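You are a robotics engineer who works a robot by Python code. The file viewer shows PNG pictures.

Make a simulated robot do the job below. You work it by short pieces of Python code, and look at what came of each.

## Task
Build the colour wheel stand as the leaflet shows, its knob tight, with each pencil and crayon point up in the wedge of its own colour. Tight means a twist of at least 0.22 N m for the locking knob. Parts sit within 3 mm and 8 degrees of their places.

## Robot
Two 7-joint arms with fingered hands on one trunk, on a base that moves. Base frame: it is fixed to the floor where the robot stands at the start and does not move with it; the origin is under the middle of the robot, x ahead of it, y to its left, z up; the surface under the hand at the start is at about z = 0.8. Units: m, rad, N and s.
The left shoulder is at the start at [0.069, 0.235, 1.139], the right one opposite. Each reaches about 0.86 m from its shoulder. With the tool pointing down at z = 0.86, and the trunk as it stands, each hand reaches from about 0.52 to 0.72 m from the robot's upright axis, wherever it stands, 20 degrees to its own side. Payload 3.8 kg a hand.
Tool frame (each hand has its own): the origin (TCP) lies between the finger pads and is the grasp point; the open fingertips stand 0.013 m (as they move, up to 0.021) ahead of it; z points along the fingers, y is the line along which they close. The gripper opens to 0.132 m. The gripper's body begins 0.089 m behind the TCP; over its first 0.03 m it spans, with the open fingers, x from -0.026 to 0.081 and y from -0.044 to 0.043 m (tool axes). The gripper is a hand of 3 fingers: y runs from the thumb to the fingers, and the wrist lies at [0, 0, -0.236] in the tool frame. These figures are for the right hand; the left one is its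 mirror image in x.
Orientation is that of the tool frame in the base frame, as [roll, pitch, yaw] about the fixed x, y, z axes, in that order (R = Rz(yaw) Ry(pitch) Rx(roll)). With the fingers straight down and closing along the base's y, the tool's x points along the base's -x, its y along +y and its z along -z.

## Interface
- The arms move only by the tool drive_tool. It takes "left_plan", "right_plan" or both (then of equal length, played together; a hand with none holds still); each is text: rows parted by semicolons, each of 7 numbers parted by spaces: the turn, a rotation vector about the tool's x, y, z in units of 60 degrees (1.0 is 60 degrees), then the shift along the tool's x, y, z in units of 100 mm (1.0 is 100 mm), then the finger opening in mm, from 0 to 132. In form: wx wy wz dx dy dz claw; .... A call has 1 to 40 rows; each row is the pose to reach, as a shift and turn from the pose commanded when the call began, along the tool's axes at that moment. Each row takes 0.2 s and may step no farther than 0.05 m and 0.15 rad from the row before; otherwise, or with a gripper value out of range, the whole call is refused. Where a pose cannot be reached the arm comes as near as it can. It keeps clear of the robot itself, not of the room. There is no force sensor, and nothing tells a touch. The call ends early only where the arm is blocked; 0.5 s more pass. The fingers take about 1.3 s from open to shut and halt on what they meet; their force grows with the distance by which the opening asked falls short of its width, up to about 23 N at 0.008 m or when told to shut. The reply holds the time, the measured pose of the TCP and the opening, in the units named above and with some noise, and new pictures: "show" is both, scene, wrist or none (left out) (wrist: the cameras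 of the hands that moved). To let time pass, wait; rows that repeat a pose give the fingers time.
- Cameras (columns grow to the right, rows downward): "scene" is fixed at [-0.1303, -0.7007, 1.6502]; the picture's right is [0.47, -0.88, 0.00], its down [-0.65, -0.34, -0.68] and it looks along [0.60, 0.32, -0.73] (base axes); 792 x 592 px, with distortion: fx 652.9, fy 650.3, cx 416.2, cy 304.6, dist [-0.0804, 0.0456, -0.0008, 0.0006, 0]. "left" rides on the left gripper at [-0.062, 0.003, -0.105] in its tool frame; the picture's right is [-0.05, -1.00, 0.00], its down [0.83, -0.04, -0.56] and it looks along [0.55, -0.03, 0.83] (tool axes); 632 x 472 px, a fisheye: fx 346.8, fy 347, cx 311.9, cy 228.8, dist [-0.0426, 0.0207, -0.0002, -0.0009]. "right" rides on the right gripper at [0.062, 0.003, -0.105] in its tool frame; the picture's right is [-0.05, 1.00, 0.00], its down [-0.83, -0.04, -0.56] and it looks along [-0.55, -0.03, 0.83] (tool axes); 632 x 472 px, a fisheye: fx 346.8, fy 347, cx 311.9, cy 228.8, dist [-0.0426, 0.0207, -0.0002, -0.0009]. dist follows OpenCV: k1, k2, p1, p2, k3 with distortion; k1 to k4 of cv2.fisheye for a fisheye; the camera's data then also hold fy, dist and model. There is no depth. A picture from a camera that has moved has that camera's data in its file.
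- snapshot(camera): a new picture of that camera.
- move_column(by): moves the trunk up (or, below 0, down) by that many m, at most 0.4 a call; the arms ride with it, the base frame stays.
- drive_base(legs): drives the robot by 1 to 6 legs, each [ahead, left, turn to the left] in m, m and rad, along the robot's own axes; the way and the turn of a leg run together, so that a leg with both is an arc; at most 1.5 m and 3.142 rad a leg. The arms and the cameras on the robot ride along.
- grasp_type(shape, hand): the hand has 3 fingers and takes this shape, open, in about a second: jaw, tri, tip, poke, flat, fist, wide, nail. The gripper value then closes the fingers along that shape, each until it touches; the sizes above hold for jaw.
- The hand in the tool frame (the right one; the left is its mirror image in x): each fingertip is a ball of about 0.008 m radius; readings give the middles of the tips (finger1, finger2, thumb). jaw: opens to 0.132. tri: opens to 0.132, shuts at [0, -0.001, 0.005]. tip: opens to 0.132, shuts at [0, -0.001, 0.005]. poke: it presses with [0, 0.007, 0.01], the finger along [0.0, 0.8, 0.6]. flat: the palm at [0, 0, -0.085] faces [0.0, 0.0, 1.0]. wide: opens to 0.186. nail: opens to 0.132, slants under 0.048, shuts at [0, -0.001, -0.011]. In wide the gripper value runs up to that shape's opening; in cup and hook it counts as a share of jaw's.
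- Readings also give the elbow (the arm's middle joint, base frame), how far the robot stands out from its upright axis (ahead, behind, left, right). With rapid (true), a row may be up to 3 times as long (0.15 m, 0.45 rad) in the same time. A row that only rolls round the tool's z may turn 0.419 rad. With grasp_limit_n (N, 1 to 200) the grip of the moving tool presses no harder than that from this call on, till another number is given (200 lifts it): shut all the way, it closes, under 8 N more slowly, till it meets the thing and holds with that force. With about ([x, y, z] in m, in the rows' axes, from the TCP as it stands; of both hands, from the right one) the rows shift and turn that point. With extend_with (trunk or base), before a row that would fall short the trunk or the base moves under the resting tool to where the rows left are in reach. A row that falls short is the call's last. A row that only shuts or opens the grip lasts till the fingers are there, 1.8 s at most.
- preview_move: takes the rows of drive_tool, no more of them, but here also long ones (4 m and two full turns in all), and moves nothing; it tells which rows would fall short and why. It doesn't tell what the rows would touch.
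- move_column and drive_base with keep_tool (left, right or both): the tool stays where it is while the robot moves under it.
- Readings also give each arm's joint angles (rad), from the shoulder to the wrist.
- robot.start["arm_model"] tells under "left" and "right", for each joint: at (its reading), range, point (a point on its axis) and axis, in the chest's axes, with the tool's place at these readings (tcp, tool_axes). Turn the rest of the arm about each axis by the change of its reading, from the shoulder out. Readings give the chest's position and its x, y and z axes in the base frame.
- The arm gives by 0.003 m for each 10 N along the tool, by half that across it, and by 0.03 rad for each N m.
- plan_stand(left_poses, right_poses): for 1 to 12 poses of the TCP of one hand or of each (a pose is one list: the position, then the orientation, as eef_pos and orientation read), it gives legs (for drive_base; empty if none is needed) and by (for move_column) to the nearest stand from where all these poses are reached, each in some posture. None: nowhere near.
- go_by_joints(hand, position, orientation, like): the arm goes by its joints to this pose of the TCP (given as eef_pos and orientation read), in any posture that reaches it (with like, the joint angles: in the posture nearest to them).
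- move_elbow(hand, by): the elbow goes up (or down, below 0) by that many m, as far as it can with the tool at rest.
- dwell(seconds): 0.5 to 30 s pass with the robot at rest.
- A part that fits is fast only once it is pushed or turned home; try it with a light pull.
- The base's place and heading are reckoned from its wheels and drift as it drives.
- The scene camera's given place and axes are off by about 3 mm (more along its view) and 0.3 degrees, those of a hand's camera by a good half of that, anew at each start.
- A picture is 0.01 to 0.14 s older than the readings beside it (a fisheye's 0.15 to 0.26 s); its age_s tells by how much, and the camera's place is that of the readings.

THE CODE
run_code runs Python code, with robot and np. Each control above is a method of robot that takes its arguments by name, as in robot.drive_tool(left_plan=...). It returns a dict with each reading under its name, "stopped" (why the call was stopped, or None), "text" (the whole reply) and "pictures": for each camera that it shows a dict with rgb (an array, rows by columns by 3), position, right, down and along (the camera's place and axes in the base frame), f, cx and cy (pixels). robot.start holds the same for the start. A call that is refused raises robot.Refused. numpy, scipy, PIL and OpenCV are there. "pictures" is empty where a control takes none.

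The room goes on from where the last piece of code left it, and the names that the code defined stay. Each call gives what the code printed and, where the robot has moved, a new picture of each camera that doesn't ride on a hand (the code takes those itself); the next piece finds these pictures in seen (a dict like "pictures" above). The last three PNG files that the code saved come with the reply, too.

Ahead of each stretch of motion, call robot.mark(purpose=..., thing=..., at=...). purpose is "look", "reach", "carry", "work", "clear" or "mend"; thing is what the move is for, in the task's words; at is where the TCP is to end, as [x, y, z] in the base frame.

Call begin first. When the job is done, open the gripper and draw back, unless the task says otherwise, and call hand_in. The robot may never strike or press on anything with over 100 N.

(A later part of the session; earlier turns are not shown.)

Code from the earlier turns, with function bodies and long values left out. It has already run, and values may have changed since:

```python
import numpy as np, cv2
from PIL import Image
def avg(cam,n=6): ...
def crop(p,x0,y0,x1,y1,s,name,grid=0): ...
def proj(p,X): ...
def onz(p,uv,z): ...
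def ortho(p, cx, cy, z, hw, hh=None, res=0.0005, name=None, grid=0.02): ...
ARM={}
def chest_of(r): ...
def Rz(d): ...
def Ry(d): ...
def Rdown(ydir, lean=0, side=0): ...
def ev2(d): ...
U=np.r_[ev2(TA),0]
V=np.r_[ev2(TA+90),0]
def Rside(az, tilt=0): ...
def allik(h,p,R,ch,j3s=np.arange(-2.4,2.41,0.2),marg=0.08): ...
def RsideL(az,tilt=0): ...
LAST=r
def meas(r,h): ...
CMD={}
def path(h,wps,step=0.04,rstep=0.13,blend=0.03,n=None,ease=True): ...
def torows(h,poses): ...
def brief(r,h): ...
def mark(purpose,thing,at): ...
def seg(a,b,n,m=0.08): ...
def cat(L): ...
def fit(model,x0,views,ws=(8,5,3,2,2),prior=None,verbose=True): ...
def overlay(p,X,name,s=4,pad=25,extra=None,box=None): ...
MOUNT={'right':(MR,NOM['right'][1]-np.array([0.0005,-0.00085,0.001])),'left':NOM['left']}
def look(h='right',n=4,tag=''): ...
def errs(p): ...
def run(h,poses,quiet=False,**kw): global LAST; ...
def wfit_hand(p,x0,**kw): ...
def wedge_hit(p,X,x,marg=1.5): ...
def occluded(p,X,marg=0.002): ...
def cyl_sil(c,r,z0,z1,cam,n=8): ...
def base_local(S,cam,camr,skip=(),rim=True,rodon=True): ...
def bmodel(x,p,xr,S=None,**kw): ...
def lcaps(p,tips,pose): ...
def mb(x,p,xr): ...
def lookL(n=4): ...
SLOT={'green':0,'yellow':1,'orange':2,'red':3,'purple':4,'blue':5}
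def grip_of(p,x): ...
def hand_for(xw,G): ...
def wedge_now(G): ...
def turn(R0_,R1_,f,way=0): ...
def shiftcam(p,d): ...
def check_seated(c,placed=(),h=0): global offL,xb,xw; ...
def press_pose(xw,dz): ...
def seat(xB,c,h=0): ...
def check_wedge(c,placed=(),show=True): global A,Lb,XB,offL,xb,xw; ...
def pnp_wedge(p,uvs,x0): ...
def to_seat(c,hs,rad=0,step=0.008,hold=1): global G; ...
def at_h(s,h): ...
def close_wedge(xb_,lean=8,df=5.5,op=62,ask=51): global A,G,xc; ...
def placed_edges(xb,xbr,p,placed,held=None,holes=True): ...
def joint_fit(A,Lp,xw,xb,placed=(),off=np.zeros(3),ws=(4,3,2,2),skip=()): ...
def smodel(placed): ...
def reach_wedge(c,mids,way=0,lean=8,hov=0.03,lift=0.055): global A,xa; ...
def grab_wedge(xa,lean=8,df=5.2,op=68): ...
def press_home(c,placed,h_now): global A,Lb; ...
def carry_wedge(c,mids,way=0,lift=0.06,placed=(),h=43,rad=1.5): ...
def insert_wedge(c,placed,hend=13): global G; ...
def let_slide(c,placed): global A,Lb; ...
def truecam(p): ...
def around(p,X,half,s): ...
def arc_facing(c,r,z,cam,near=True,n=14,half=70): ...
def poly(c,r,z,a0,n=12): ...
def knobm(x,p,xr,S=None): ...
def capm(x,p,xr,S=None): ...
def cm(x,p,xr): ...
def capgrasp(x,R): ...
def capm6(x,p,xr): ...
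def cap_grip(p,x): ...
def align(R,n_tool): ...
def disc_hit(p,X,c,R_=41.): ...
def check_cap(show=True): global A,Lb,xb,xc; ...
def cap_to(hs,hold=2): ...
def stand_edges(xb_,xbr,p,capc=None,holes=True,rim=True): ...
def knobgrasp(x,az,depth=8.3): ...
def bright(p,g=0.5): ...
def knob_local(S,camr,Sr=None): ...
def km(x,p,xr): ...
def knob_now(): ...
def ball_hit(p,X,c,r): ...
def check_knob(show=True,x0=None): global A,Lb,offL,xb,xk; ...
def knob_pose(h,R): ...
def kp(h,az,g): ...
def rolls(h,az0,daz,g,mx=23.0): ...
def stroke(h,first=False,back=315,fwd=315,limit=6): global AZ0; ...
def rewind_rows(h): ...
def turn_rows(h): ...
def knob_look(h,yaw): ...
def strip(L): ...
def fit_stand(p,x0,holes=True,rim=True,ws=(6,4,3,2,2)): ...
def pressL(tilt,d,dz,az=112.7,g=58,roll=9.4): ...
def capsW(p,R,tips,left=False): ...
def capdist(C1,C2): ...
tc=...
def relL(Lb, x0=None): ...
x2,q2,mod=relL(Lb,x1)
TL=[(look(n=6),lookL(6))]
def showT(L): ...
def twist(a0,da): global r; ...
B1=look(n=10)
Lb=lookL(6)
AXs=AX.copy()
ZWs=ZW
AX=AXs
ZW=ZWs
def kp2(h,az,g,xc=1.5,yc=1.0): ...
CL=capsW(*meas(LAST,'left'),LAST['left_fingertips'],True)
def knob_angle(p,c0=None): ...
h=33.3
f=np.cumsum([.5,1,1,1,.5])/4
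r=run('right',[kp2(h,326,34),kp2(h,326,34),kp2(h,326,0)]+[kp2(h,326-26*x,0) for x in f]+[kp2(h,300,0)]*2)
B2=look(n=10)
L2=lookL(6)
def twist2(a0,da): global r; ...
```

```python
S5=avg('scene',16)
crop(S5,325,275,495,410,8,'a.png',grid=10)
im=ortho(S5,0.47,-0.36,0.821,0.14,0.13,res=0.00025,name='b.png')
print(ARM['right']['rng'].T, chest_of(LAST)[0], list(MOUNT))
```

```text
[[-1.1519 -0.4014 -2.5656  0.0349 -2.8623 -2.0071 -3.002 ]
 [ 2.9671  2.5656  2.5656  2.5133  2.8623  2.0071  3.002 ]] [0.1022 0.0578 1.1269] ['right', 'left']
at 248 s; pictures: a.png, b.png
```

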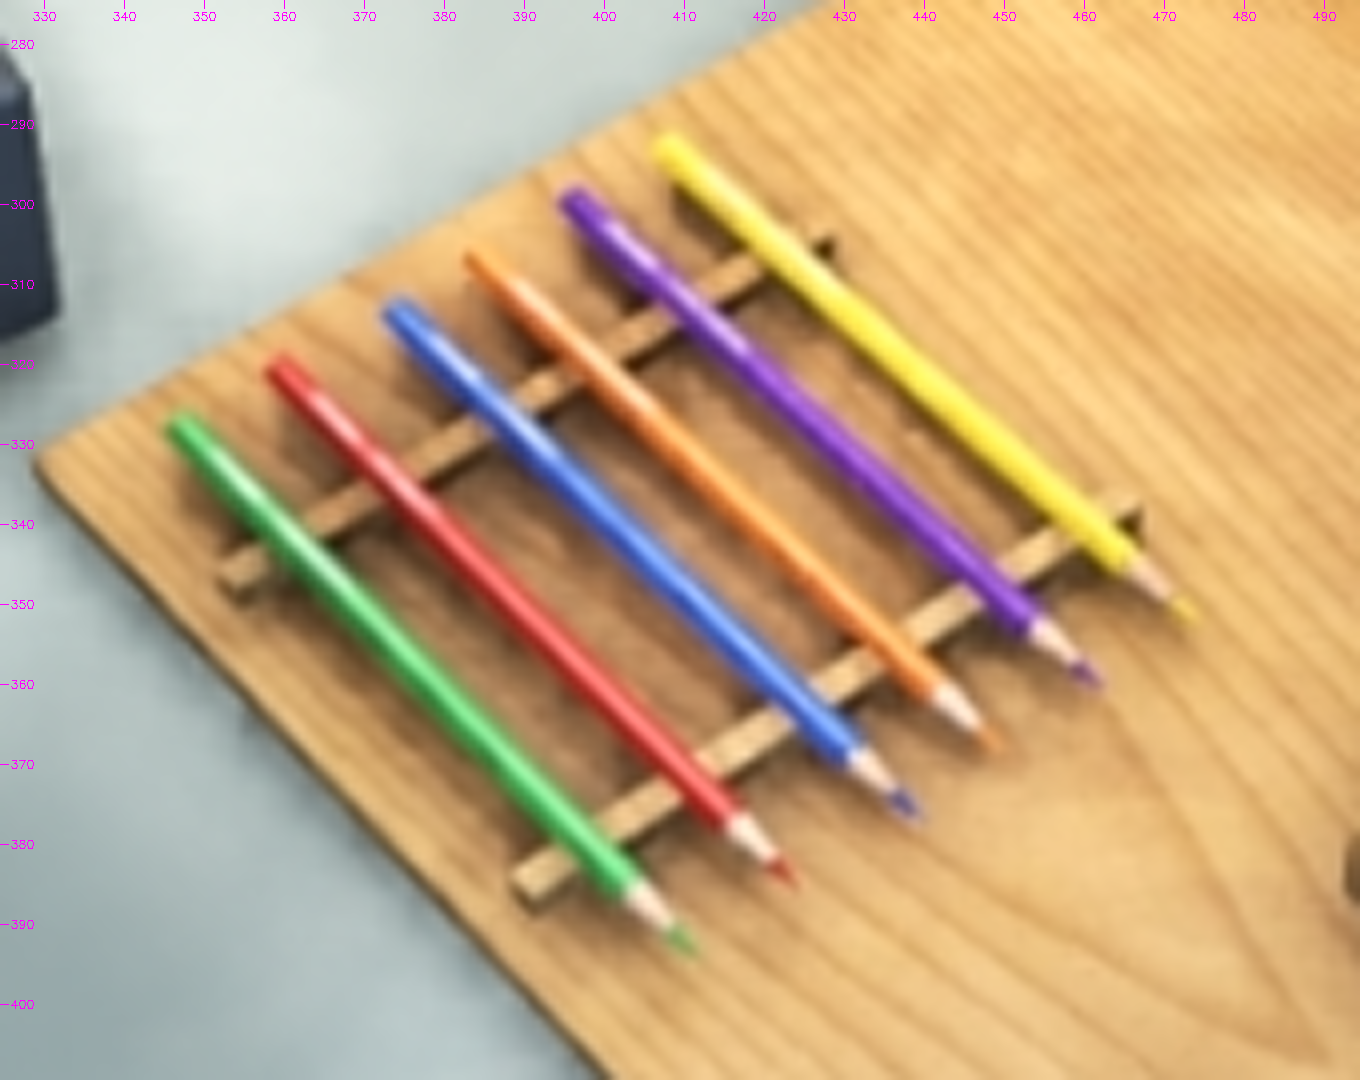

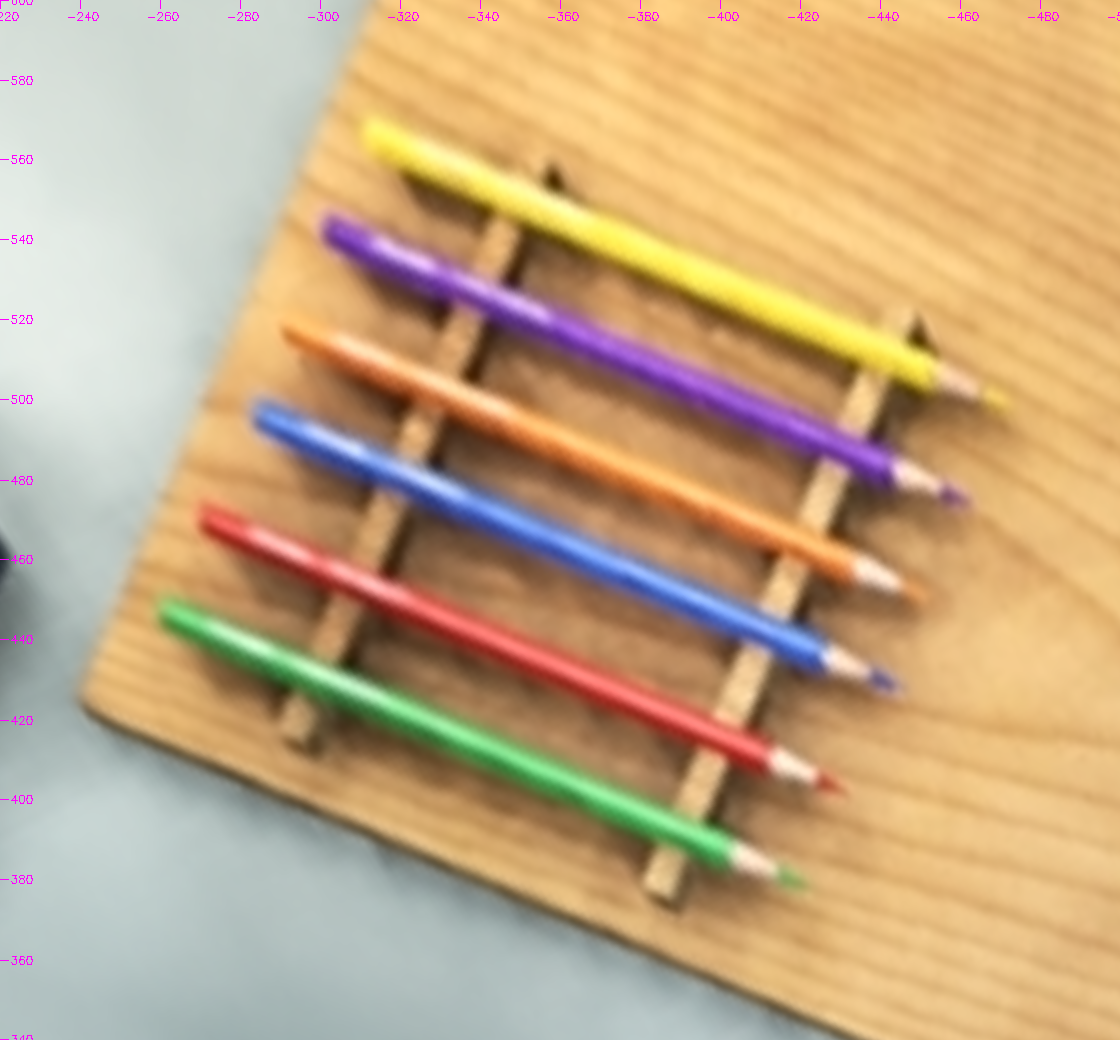

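```python
PB={'green':((447.5,-260),(379,-422)),'red':((470.5,-270),(402,-432)),'blue':((497,-283),(427,-446)),'orange':((518,-290),(449,-452)),'purple':((543,-300.5),(474,-462)),'yellow':((567,-310),(498,-472))}
PEN={c:(np.r_[b,821.5],np.r_[t,821.5]) for c,(b,t) in PB.items()}
for c,(b,t) in PEN.items(): d=t-b; print(c,round(np.linalg.norm(d),1),round(np.degrees(np.arctan2(d[1],d[0])),1),round(b@U,1),round(b@V,1))
XB=np.array([606.2,102.3,817.9,-13.3])
def hole(c,k,xb=None):
    xb=XB if xb is None else xb
    return np.r_[xb[:2]+(48.6,66.5)[k]*ev2(xb[3]+60*SLOT[c]),xb[2]+36.3]
def pen_pick(c,lean,beta=8,s=110):
    b,t=PEN[c]; d=(t-b)/np.linalg.norm(t-b); az=np.degrees(np.arctan2(d[1],d[0]))
    R=Rdown(az-90,lean)@Ry(-beta); return (b+d*s-R@np.array([0,0,4.5]))/1000,R
def pen_put(c,A,beta=8,s=110,depth=30):
    R=Rside(A,beta); return (hole(c,0)+[0,0,s-depth]-R@np.array([0,0,4.5]))/1000,R
p,R=pen_pick('green',-10); print(R, R.T@np.r_[ev2(-113),0], pen_put('green',20)[1].T@[0,0,1])
def summ(Q,br=1):
    Q=np.array([q for q in Q if q[5]*br>0])
    return 'none' if not len(Q) else 'j3 %.1f..%.1f j4 %.2f | mid %s'%(Q[:,2].min(),Q[:,2].max(),Q[0,3],np.round(Q[len(Q)//2],2))
ch=chest_of(LAST)
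for dz in (0,0.05):
    chz=(ch[0]+[0,0,dz],ch[1]); print('dz',dz)
    for c,l in (('green',8),('green',0),('red',0),('red',-15),('blue',-10),('orange',-15),('purple',-10),('yellow',-10)): print(' pick',c,l,summ(allik('right',*pen_pick(c,l),chz,marg=0.04)))
    for c,A_ in (('green',20),('yellow',20),('purple',30),('orange',-10),('orange',0),('blue',70),('red',15)): print(' put',c,A_,summ(allik('right',*pen_put(c,A_),chz)),'||',summ(allik('right',*pen_put(c,A_),chz),-1))
im=np.hstack([cv2.resize(np.clip(255*(B['rgb'][y0:y0+80,x0:x0+80]/255.)**0.45,0,255).astype(np.uint8),None,fx=8,fy=8,interpolation=2) for B,x0,y0 in ((B1,283,8),(B1,400,85),(B2,200,10))])
Image.fromarray(im).save('a.png'); crop(S5,215,230,350,350,8,'b.png',grid=10); crop(B2,0,0,632,472,2,'c.png',grid=50)
```

```text
green 175.9 -112.9 512.9 -69.0
red 175.9 -112.9 538.0 -69.4
blue 177.4 -113.2 567.5 -71.3
orange 176.1 -113.1 589.5 -69.7
purple 175.6 -113.1 616.7 -69.8
yellow 176.1 -113.1 642.5 -69.4
[[-0.4079 -0.9071 -0.1042]
 [-0.9027  0.3835  0.1952]
 [-0.1371  0.1736 -0.9752]] [ 0.9903  0.0014 -0.1389] [ 0.9903  0.     -0.1392]
dz 0
 pick green 8 j3 -2.2..2.4 j4 2.37 | mid [ 0.68  2.31 -1.2   2.38 -1.58  0.37  1.01]
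 pick green 0 j3 -2.4..2.4 j4 2.25 | mid [ 0.76  2.25 -1.2   2.27 -1.24  0.56  0.71]
 pick red 0 j3 -2.4..2.4 j4 2.16 | mid [ 0.56  2.23 -1.    2.18 -1.11  0.56  0.61]
 pick red -15 j3 -2.4..2.4 j4 1.93 | mid [ 0.7   2.05 -1.    1.95 -0.96  0.98  0.51]
 pick blue -10 j3 -2.4..2.4 j4 1.90 | mid [ 0.49  2.06 -0.8   1.9  -0.95  0.9   0.49]
 pick orange -15 j3 -2.4..2.4 j4 1.73 | mid [ 0.42  1.91 -0.6   1.72 -1.    1.15  0.5 ]
 pick purple -10 j3 -2.4..2.4 j4 1.70 | mid [ 0.45  1.89 -0.6   1.69 -1.05  1.11  0.51]
 pick yellow -10 j3 -2.4..2.4 j4 1.58 | mid [ 0.55  1.79 -0.6   1.58 -1.13  1.23  0.51]
 put green 20 j3 -1.2..-0.4 j4 2.14 | mid [ 0.86  0.57 -0.8   2.13  2.7   1.17 -0.47] || j3 -2.4..-0.2 j4 2.13 | mid [ 1.03  0.71 -1.    2.14 -0.42 -1.27  2.9 ]
 put yellow 20 j3 -1.2..-0.4 j4 2.08 | mid [ 0.85  0.39 -0.8   2.06  2.62  1.19 -0.57] || j3 -2.4..-0.4 j4 2.06 | mid [ 1.59  0.7  -1.6   2.08 -0.25 -1.55 -2.88]
 put purple 30 j3 -2.2..-0.8 j4 2.41 | mid [ 1.22  1.   -1.4   2.42  2.65  1.33  0.06] || j3 -2.4..-0.2 j4 2.40 | mid [ 0.85  0.87 -1.    2.41 -0.46 -1.17  2.87]
 put orange -10 j3 -2.4..-0.8 j4 1.76 | mid [ 1.01  0.04 -1.    1.78  2.22  1.83 -0.4 ] || j3 -2.4..-0.8 j4 1.76 | mid [ 1.01  0.04 -1.    1.78 -0.92 -1.83  2.74]
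 put orange 0 j3 -2.4..-0.8 j4 1.92 | mid [ 1.19  0.28 -1.2   1.94  2.52  1.89 -0.22] || j3 -2.4..-0.8 j4 1.92 | mid [ 0.95  0.15 -1.    1.93 -0.84 -1.69  2.69]
 put blue 70 j3 -2.4..0.6 j4 1.95 | mid [ 1.04  1.24 -1.    1.95  0.23  0.16  2.55] || j3 -2.4..0.6 j4 1.95 | mid [ 0.9   1.17 -0.8   1.95  2.55 -0.18  0.17]
 put red 15 j3 -2.4..-0.6 j4 2.25 | mid [ 0.8   0.39 -1.    2.27  2.43  1.49 -0.52] || j3 -2.4..-0.6 j4 2.25 | mid [ 0.8   0.39 -1.    2.27 -0.72 -1.49  2.62]
dz 0.05
 pick green 8 j3 -2.4..2.4 j4 2.30 | mid [ 0.6   2.15 -1.2   2.32 -1.95  0.35  1.32]
 pick green 0 j3 -2.4..2.4 j4 2.20 | mid [ 0.45  2.13 -1.    2.21 -1.39  0.44  0.84]
 pick red 0 j3 -2.4..2.4 j4 2.12 | mid [ 0.51  2.08 -1.    2.13 -1.32  0.52  0.76]
 pick red -15 j3 -2.4..2.4 j4 1.88 | mid [ 0.24  1.93 -0.6   1.88 -1.04  0.92  0.54]
 pick blue -10 j3 -2.4..2.4 j4 1.85 | mid [ 0.26  1.92 -0.6   1.85 -1.08  0.88  0.55]
 pick orange -15 j3 -2.4..2.4 j4 1.68 | mid [ 0.41  1.76 -0.6   1.67 -1.13  1.14  0.53]
 pick purple -10 j3 -2.4..2.4 j4 1.65 | mid [ 0.43  1.76 -0.6   1.65 -1.18  1.09  0.54]
 pick yellow -10 j3 -2.4..2.4 j4 1.54 | mid [ 0.52  1.67 -0.6   1.53 -1.23  1.2   0.51]
 put green 20 j3 -1.6..-0.4 j4 2.04 | mid [ 0.92  0.66 -1.    2.04  2.59  1.16 -0.21] || j3 -2.4..-0.2 j4 2.03 | mid [ 1.43  0.8  -1.6   2.04 -0.42 -1.42 -2.84]
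 put yellow 20 j3 -1.6..-0.4 j4 1.98 | mid [ 0.92  0.5  -1.    1.97  2.54  1.2  -0.28] || j3 -2.4..-0.4 j4 1.96 | mid [ 1.46  0.65 -1.6   1.98 -0.38 -1.5  -2.87]
 put purple 30 j3 -2.4..-0.6 j4 2.29 | mid [ 1.09  0.95 -1.4   2.31  2.51  1.25  0.09] || j3 -2.4..-0.2 j4 2.29 | mid [ 0.73  0.82 -1.    2.3  -0.6  -1.04  2.9 ]
 put orange -10 j3 -2.4..-0.8 j4 1.67 | mid [ 1.12  0.14 -1.2   1.69  2.4   1.92 -0.14] || j3 -2.4..-0.8 j4 1.67 | mid [ 0.9   0.02 -1.    1.68 -1.   -1.71  2.83]
 put orange 0 j3 -2.4..-0.8 j4 1.82 | mid [ 1.06  0.25 -1.2   1.84  2.41  1.77 -0.18] || j3 -2.4..-0.8 j4 1.82 | mid [ 0.84  0.13 -1.    1.83 -0.94 -1.56  2.77]
 put blue 70 j3 -2.4..0.6 j4 1.85 | mid [ 0.96  1.16 -1.    1.86  0.22  0.21  2.45] || j3 -2.4..0.6 j4 1.85 | mid [ 0.83  1.08 -0.8   1.85  2.68 -0.23 -0.08]
 put red 15 j3 -2.4..-0.6 j4 2.15 | mid [ 0.9   0.5  -1.2   2.17  2.4   1.53 -0.25] || j3 -2.4..-0.6 j4 2.15 | mid [ 0.68  0.38 -1.    2.16 -0.82 -1.33  2.7 ]
at 248 s; pictures: a.png, b.png, c.png
```

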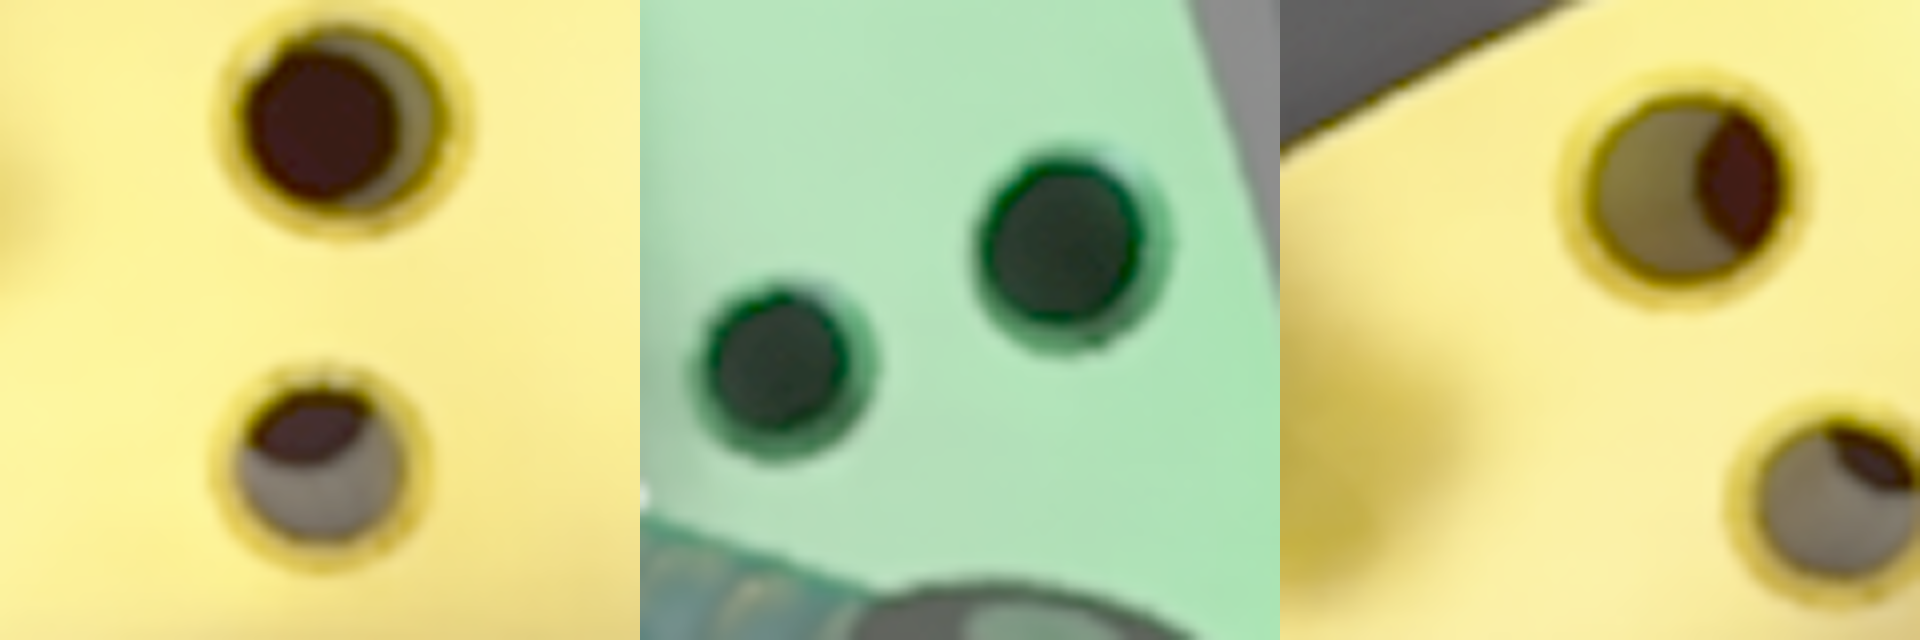

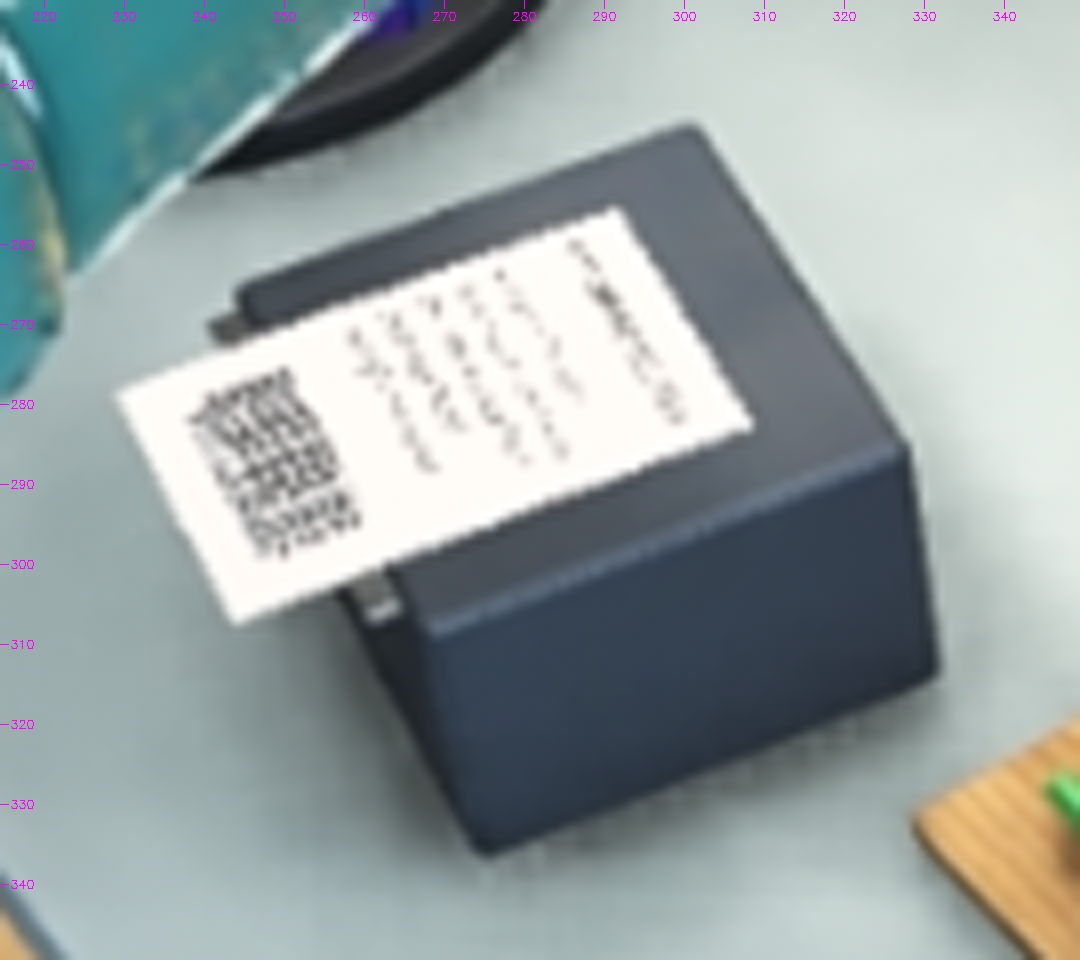

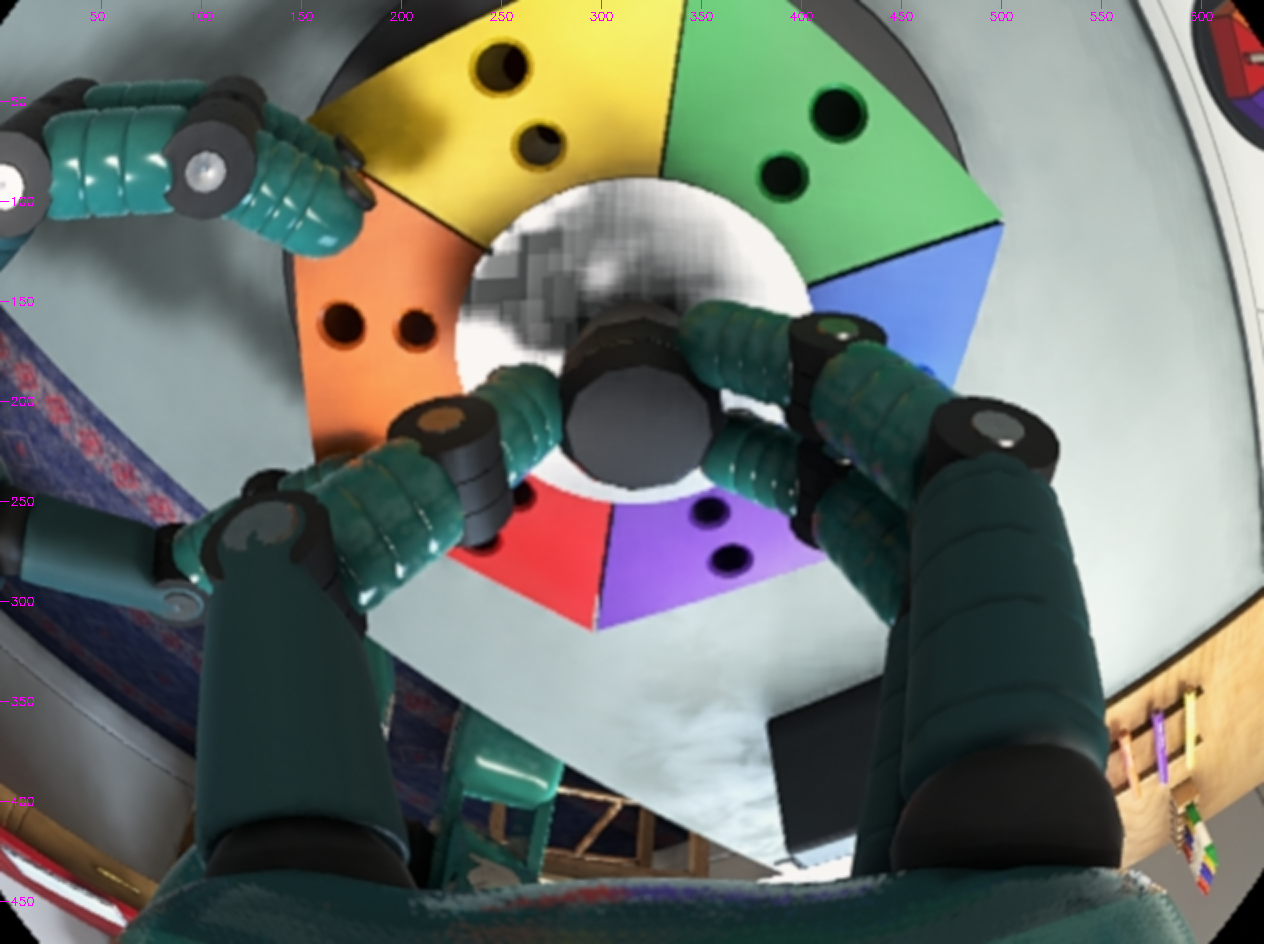

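```python
px=lambda x0,y0,X,Y,s=8:[x0+(X+.5)/s-.5,y0+(Y+.5)/s-.5]
def circfit(P):
    M=np.c_[2*P[:,0],2*P[:,1],np.ones(len(P))]; s=np.linalg.lstsq(M,(P[:,:2]**2).sum(1),rcond=None)[0]; return s[:2],np.sqrt(s[2]+s[:2]@s[:2])
z0=0.8175+0.0363
for name,B,x0,y0,dx,outer,inner,bot in (('pen',B1,283,8,0,[(208,470),(436,470),(322,362),(322,577)],[(234,470),(409,470),(322,385),(322,550)],[(248,445),(275,461),(305,466),(345,452),(374,415)]),
   ('cray',B1,283,8,0,[(211,120),(477,120),(343,243)],[(240,120),(448,120),(343,217),(343,20)],[(320,45),(375,68),(399,125),(378,180),(320,203)]),
   ('cray2',B2,200,10,1280,[(1557,188),(1812,188),(1685,66),(1685,313)],[(1583,188),(1789,188),(1685,92),(1685,290)],[(1730,112),(1703,145),(1696,182),(1708,222),(1742,250)])):
    f=lambda L:[px(x0,y0,X-dx,Y) for X,Y in L]
    co,ro=circfit(onz(B,f(outer),z0)*1000); ci,ri=circfit(onz(B,f(inner),z0-0.0012)*1000)
    res=[(d,np.linalg.norm(onz(B,f(bot),z0-d/1000)[:,:2]*1000-ci,axis=1).round(2)) for d in (24,28,30,32,35)]
    print(name,co,round(ro,2),ci,round(ri,2)); [print('   ',*x) for x in res]
# printer: bottom corners on the table, top corners straight above them
for bt,tp in (((485,855),(430,632)),((938,678),(908,445))):
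    b=onz(S5,px(215,230,*bt),0.803); zs=np.arange(0.84,0.92,0.001); e=[np.linalg.norm(proj(S5,np.r_[b[:2],z])-px(215,230,*tp)) for z in zs]; print('printer',b,zs[np.argmin(e)],min(e))
print(onz(S5,[px(215,230,*q) for q in ((240,295),(695,125),(115,398),(235,625))],0.885))
```

```text
pen [639.5169 141.0933] 5.54 [639.5068 141.0644] 4.29
    24 [3.71 2.97 2.56 2.64 3.72]
    28 [3.86 3.3  3.01 3.06 3.88]
    30 [3.95 3.47 3.24 3.27 3.97]
    32 [4.05 3.65 3.47 3.48 4.08]
    35 [4.22 3.93 3.81 3.81 4.25]
cray [651.0533 154.8815] 6.31 [651.146  154.9396] 5.04
    24 [4.76 4.26 3.94 4.36 4.81]
    28 [4.91 4.49 4.17 4.52 4.87]
    30 [4.99 4.6  4.28 4.6  4.9 ]
    32 [5.07 4.72 4.4  4.68 4.93]
    35 [5.19 4.89 4.57 4.8  4.98]
cray2 [649.0433 152.417 ] 6.33 [648.9023 152.4799] 5.13
    24 [4.49 3.71 3.27 3.48 4.15]
    28 [4.75 4.23 3.94 4.06 4.44]
    30 [4.9  4.51 4.27 4.36 4.61]
    32 [5.07 4.79 4.6  4.66 4.79]
    35 [5.35 5.23 5.11 5.12 5.09]
printer [ 0.3846 -0.1553  0.803 ] 0.873 0.17719270339210558
printer [ 0.4728 -0.2127  0.803 ] 0.876 0.40763990347175666
[[ 0.4367 -0.0684  0.885 ]
 [ 0.5268 -0.1233  0.885 ]
 [ 0.3996 -0.0646  0.885 ]
 [ 0.36   -0.1276  0.885 ]]
at 248 s; pictures: none, as the robot has not moved
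```

```python
def run2(pl,pr,**kw):
    global LAST
    n=max(len(pl),len(pr)); pl=pl+[pl[-1]]*(n-len(pl)); pr=pr+[pr[-1]]*(n-len(pr))
    a=dict(left_plan=torows('left',pl),right_plan=torows('right',pr))
    t=robot.preview_move(**a)['text']
    if 'would fall short' in t: raise Exception(t)
    r=robot.drive_tool(**a,**kw); LAST=r; CMD['left']=pl[-1]; CMD['right']=pr[-1]; brief(r,'left'); brief(r,'right')
    if r['stopped']: print('STOPPED',r['stopped'],r['text'])
    return r
p0,R0,_=CMD['right']
pk,Rk=pen_pick('yellow',-10); hov=pk-Rk[:,2]*0.06
pr=[(p0,R0,44)]+[(p,R,44 if i<8 else 30) for i,(p,R,g) in enumerate(path('right',[(p0+[0,0,0.045],R0,44),(p0+[-0.01,-0.07,0.075],turn(R0,Rk,0.2,-1),44),(hov+[0.02,0.11,0.075],turn(R0,Rk,0.85,-1),44),(hov,Rk,44)],step=0.045))]
pr+=[pr[-1]]*2
pL,RL,gL=CMD['left']; Robs=RsideL(-80,3); pobs=np.r_[XB[:2]+162*ev2(98),925]/1000
pl=[CMD['left']]+path('left',[(pL+[0,0.002,0.022],RL,58),(pobs,Robs,58)],step=0.025,rstep=0.07,blend=0.015)
print(len(pr),len(pl),hov,pobs)
print('clear',[round(capdist(capsW(*pl[min(i,len(pl)-1)][:2],LAST['left_fingertips'],True),capsW(*pr[i][:2],[[.012,.03,.005],[-.012,.03,.005],[0,-.031,.004]]))[0]*1000) for i in range(10)])
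mark('reach','yellow pencil',hov)
r=run2(pl,pr)
P1=look(n=8); Lb=lookL(8)
Image.fromarray(np.hstack([P1['rgb'],Lb['rgb']])).resize((1896,708),Image.BICUBIC).save('a.png'); print(errs(P1))
```

```text
25 10 [ 0.5306 -0.4238  0.8844] [0.5837 0.2627 0.925 ]
clear [23, 24, 31, 54, 80, 109, 139, 174, 212, 247]
left t=253.6 pos [0.5826 0.2621 0.924 ] err mm [-1.1 -0.6 -1. ] rot err deg [-0.26 -0.01  0.06] w 0.0577 q [ 0.8   0.77 -0.23  1.38 -0.84  1.28 -3.  ] elbow [0.24 0.51 0.92] chest z 1.1279
right t=253.6 pos [ 0.5301 -0.4231  0.8853] err mm [-0.5  0.7  0.9] rot err deg [ 0.09 -0.14 -0.08] w 0.0305 q [ 1.13  1.89 -1.14  1.56 -1.03  1.3   0.45] elbow [ 0.27 -0.47  1.21] chest z 1.1279
read-cmd [-0.5  0.7  0.9] given-cmd [-0.5  0.4 -0.5] rot [ 0.09 -0.15 -0.05]
at 254 s; pictures: scene, a.png
```

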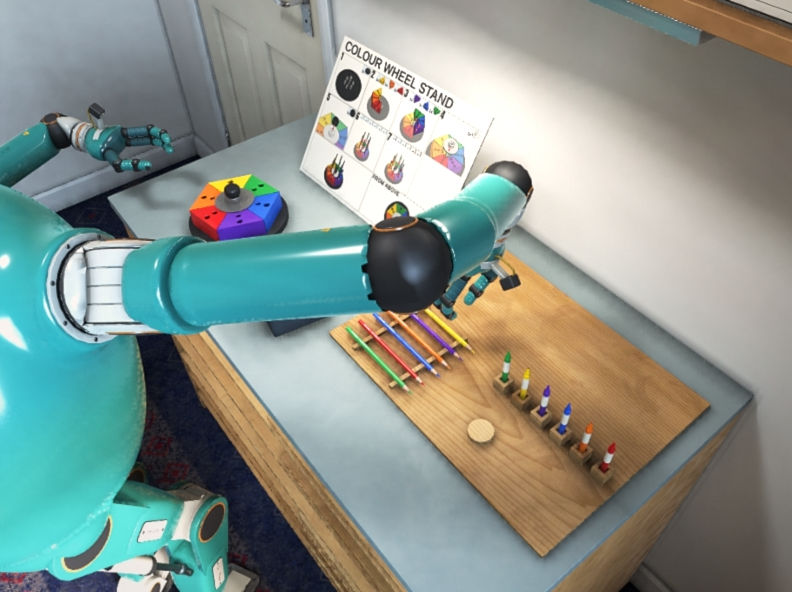

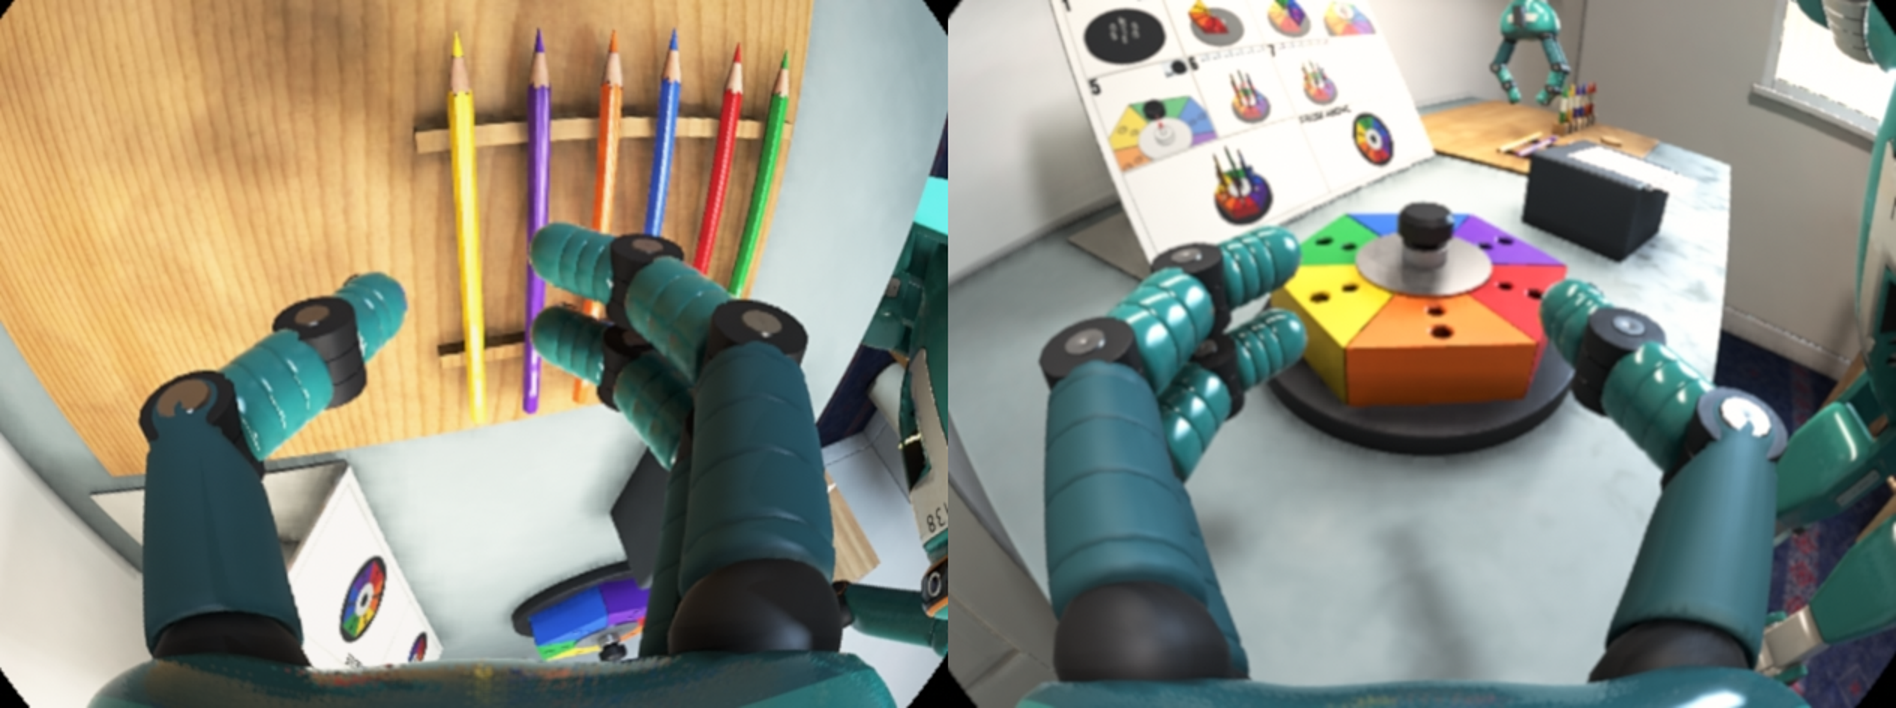

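```python
crop(P1,265,10,545,300,5,'a.png',grid=20)
PL=175.0; PBODY=154.0; PR=3.6
def pen_axis(x):
    a,e=np.radians(x[3:5]); return np.array(x[:3]),np.array([np.cos(a)*np.cos(e),np.sin(a)*np.cos(e),np.sin(e)])
def stick_edges(b,d,cam,L,Lb,r,rt=0.3,n=30,s0=3,s1=None,ends=True,cone=True):
    """silhouette of a pencil/crayon, mm in, m out"""
    v=b+d*L/2-cam*1000; s=np.cross(d,v); s/=np.linalg.norm(s); w=np.cross(s,d)   # w: away from the camera
    out=[]
    for k in (1,-1):
        out.append(seg(b+d*s0+k*r*s,b+d*(s1 or Lb-2)+k*r*s,n,0))
        if cone: out.append(seg(b+d*Lb+k*r*s,b+d*L+k*rt*s,6,0.12))
    if ends:
        sg=-1 if (b-cam*1000)@d>0 else 1
        for ph in (-30,0,30):
            c,sn=np.cos(np.radians(ph)),np.sin(np.radians(ph))
            out.append((np.array([b+r*(-sg*c*w+sn*s)]),np.array([sg*sn*w+c*s])))
            out.append((np.array([b+d*Lb+r*(-c*w+sn*s)]),np.array([sn*w+c*s])))
    X,T=cat(out); return X/1000,T
def penm(x,p,**k):
    b,d=pen_axis(x); return stick_edges(b,d,p['position'],PL,PBODY,PR,**k)
X=np.vstack([penm(np.r_[PEN[c][0],-113.1,0],P1)[0] for c in PEN])
overlay(P1,X,'b.png',5,box=(265,10,545,300))
```

```text
at 254 s; pictures: a.png, b.png
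```

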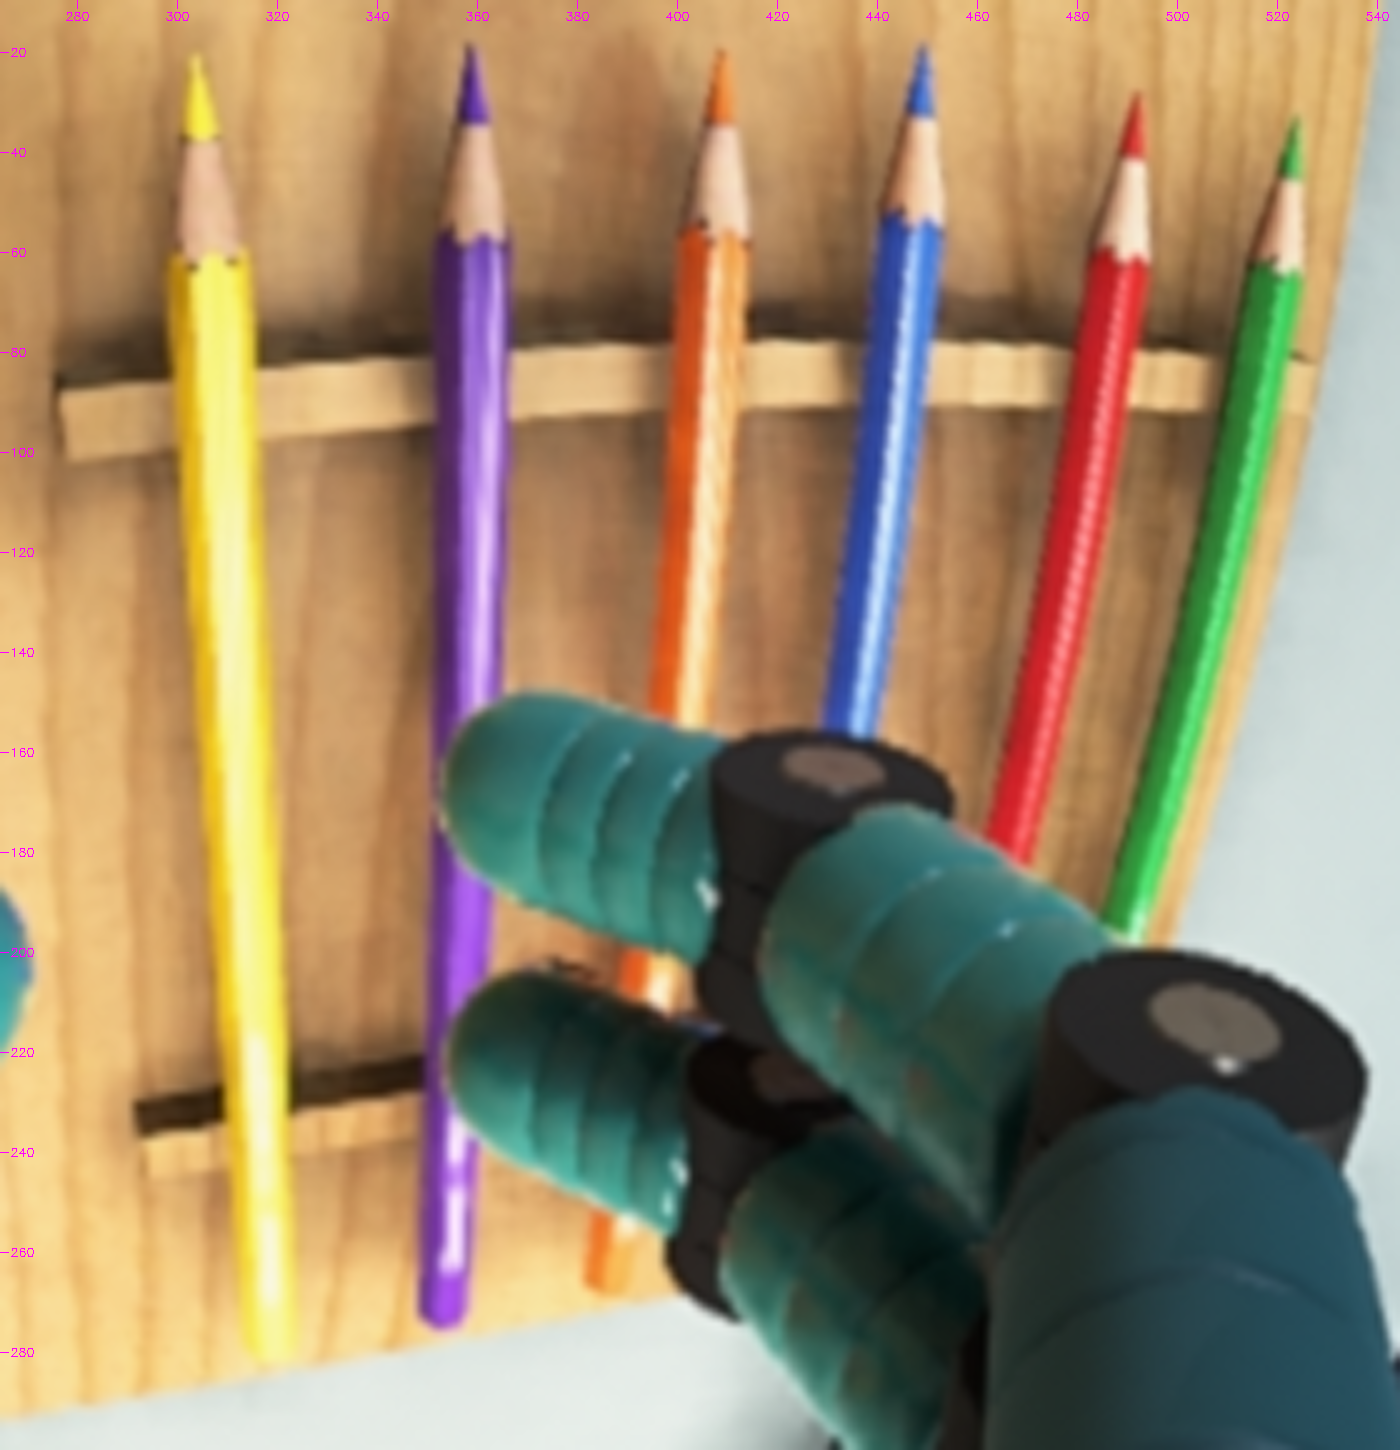

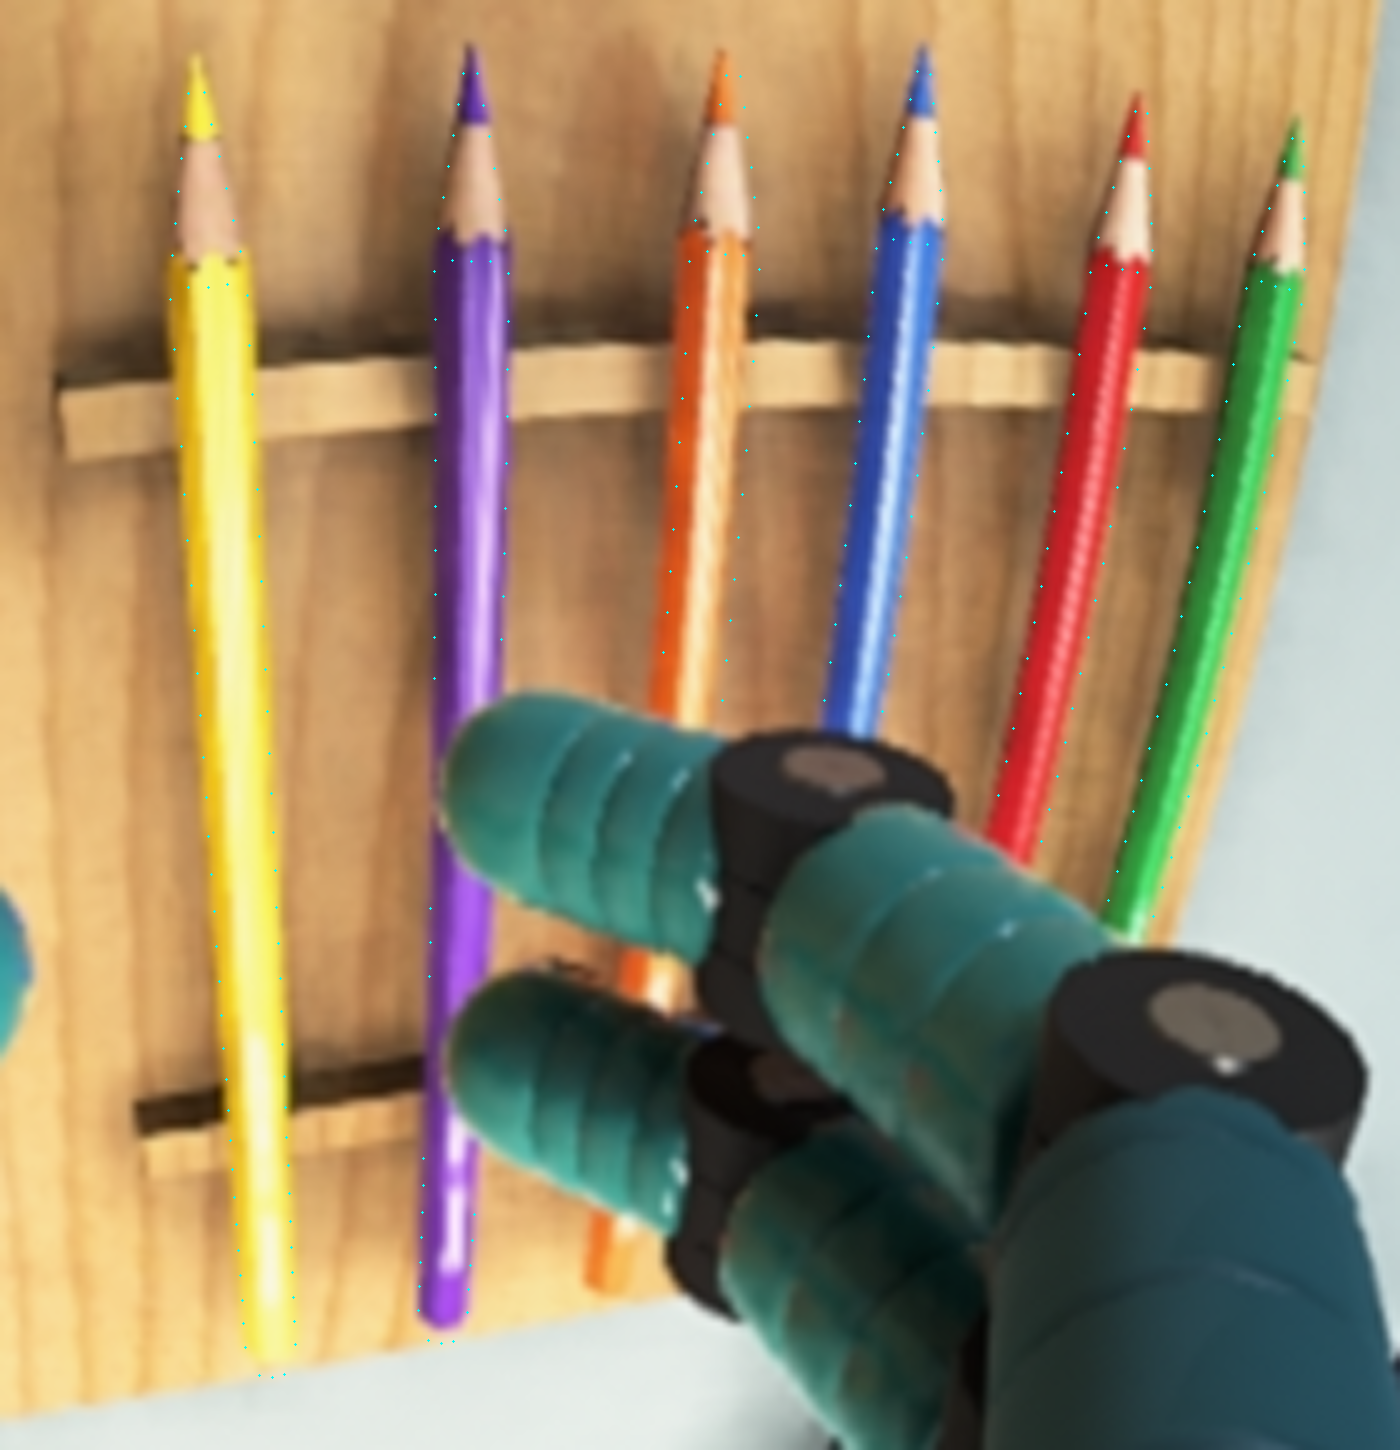

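```python
CS=list(PEN)
def allpen(x,p,xr):
    out=[]
    for i,c in enumerate(CS):
        b,d=pen_axis(np.r_[x[3*i:3*i+2],x[18],x[3*i+2],0])
        X,T=stick_edges(b,d,p['position'],x[19],x[20],x[21]+(x[25] if p is S5 else 0))
        out.append((X,T))
    X,T=cat(out)
    if p is S5: c0=np.array([0.48,-0.37,0]); X=(X-c0)@Rz(x[24]).T+c0+np.r_[x[22:24],0]/1000
    return X,T
x0=np.r_[np.concatenate([np.r_[PEN[c][0][:2]+3.5*ev2(-113),-113.1] for c in CS]),821.5,174,153.5,3.6,-3.5*ev2(-113),0,0]
xp=fit(allpen,x0,[P1,S5],ws=(3,3,2,2,1.5))
print(xp[:18].reshape(6,3),xp[18:])
overlay(P1,allpen(xp,P1,xp)[0],'a.png',5,box=(265,10,545,300)); overlay(S5,allpen(xp,S5,xp)[0],'b.png',8,box=(335,280,485,400))
# rail: top and foot of the face that looks at the camera
for t,f in (((160,1133),(160,1099)),((380,1092),(380,1059))):
    T_=onz(P1,px(265,10,*t,5),(xp[18]-3.3)/1000)
    zs=np.arange(0.805,0.82,0.0002); e=[abs((onz(P1,px(265,10,*f,5),z)-T_)@V) for z in zs]; print('rail top',T_,'foot z',zs[np.argmin(e)])
for q in ((120,392),(125,452),(600,350),(600,418)): print((onz(P1,px(265,10,*q,5),(xp[18]-3.3)/1000)*1000-np.r_[xp[15:17],0])[:2]@ev2(xp[17]))
```

```text
fit n=755 med|r|=0.22 px, >1px: 88
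[[ 446.2692 -260.8933 -113.0549]
 [ 469.9276 -270.2214 -113.1139]
 [ 495.7361 -283.9322 -113.1114]
 [ 518.0489 -291.3709 -113.0837]
 [ 542.25   -301.5946 -113.1221]
 [ 566.453  -311.0391 -113.2444]] [819.9858 173.1427 155.0116   3.6634   2.2241  -0.829   -0.1959  -1.2784]
rail top [ 0.5611 -0.3545  0.8167] foot z 0.8101999999999995
rail top [ 0.5338 -0.3439  0.8167] foot z 0.8101999999999995
140.47218114505822
133.9303811347936
141.06474039477385
133.25034235401384
at 254 s; pictures: a.png, b.png
```

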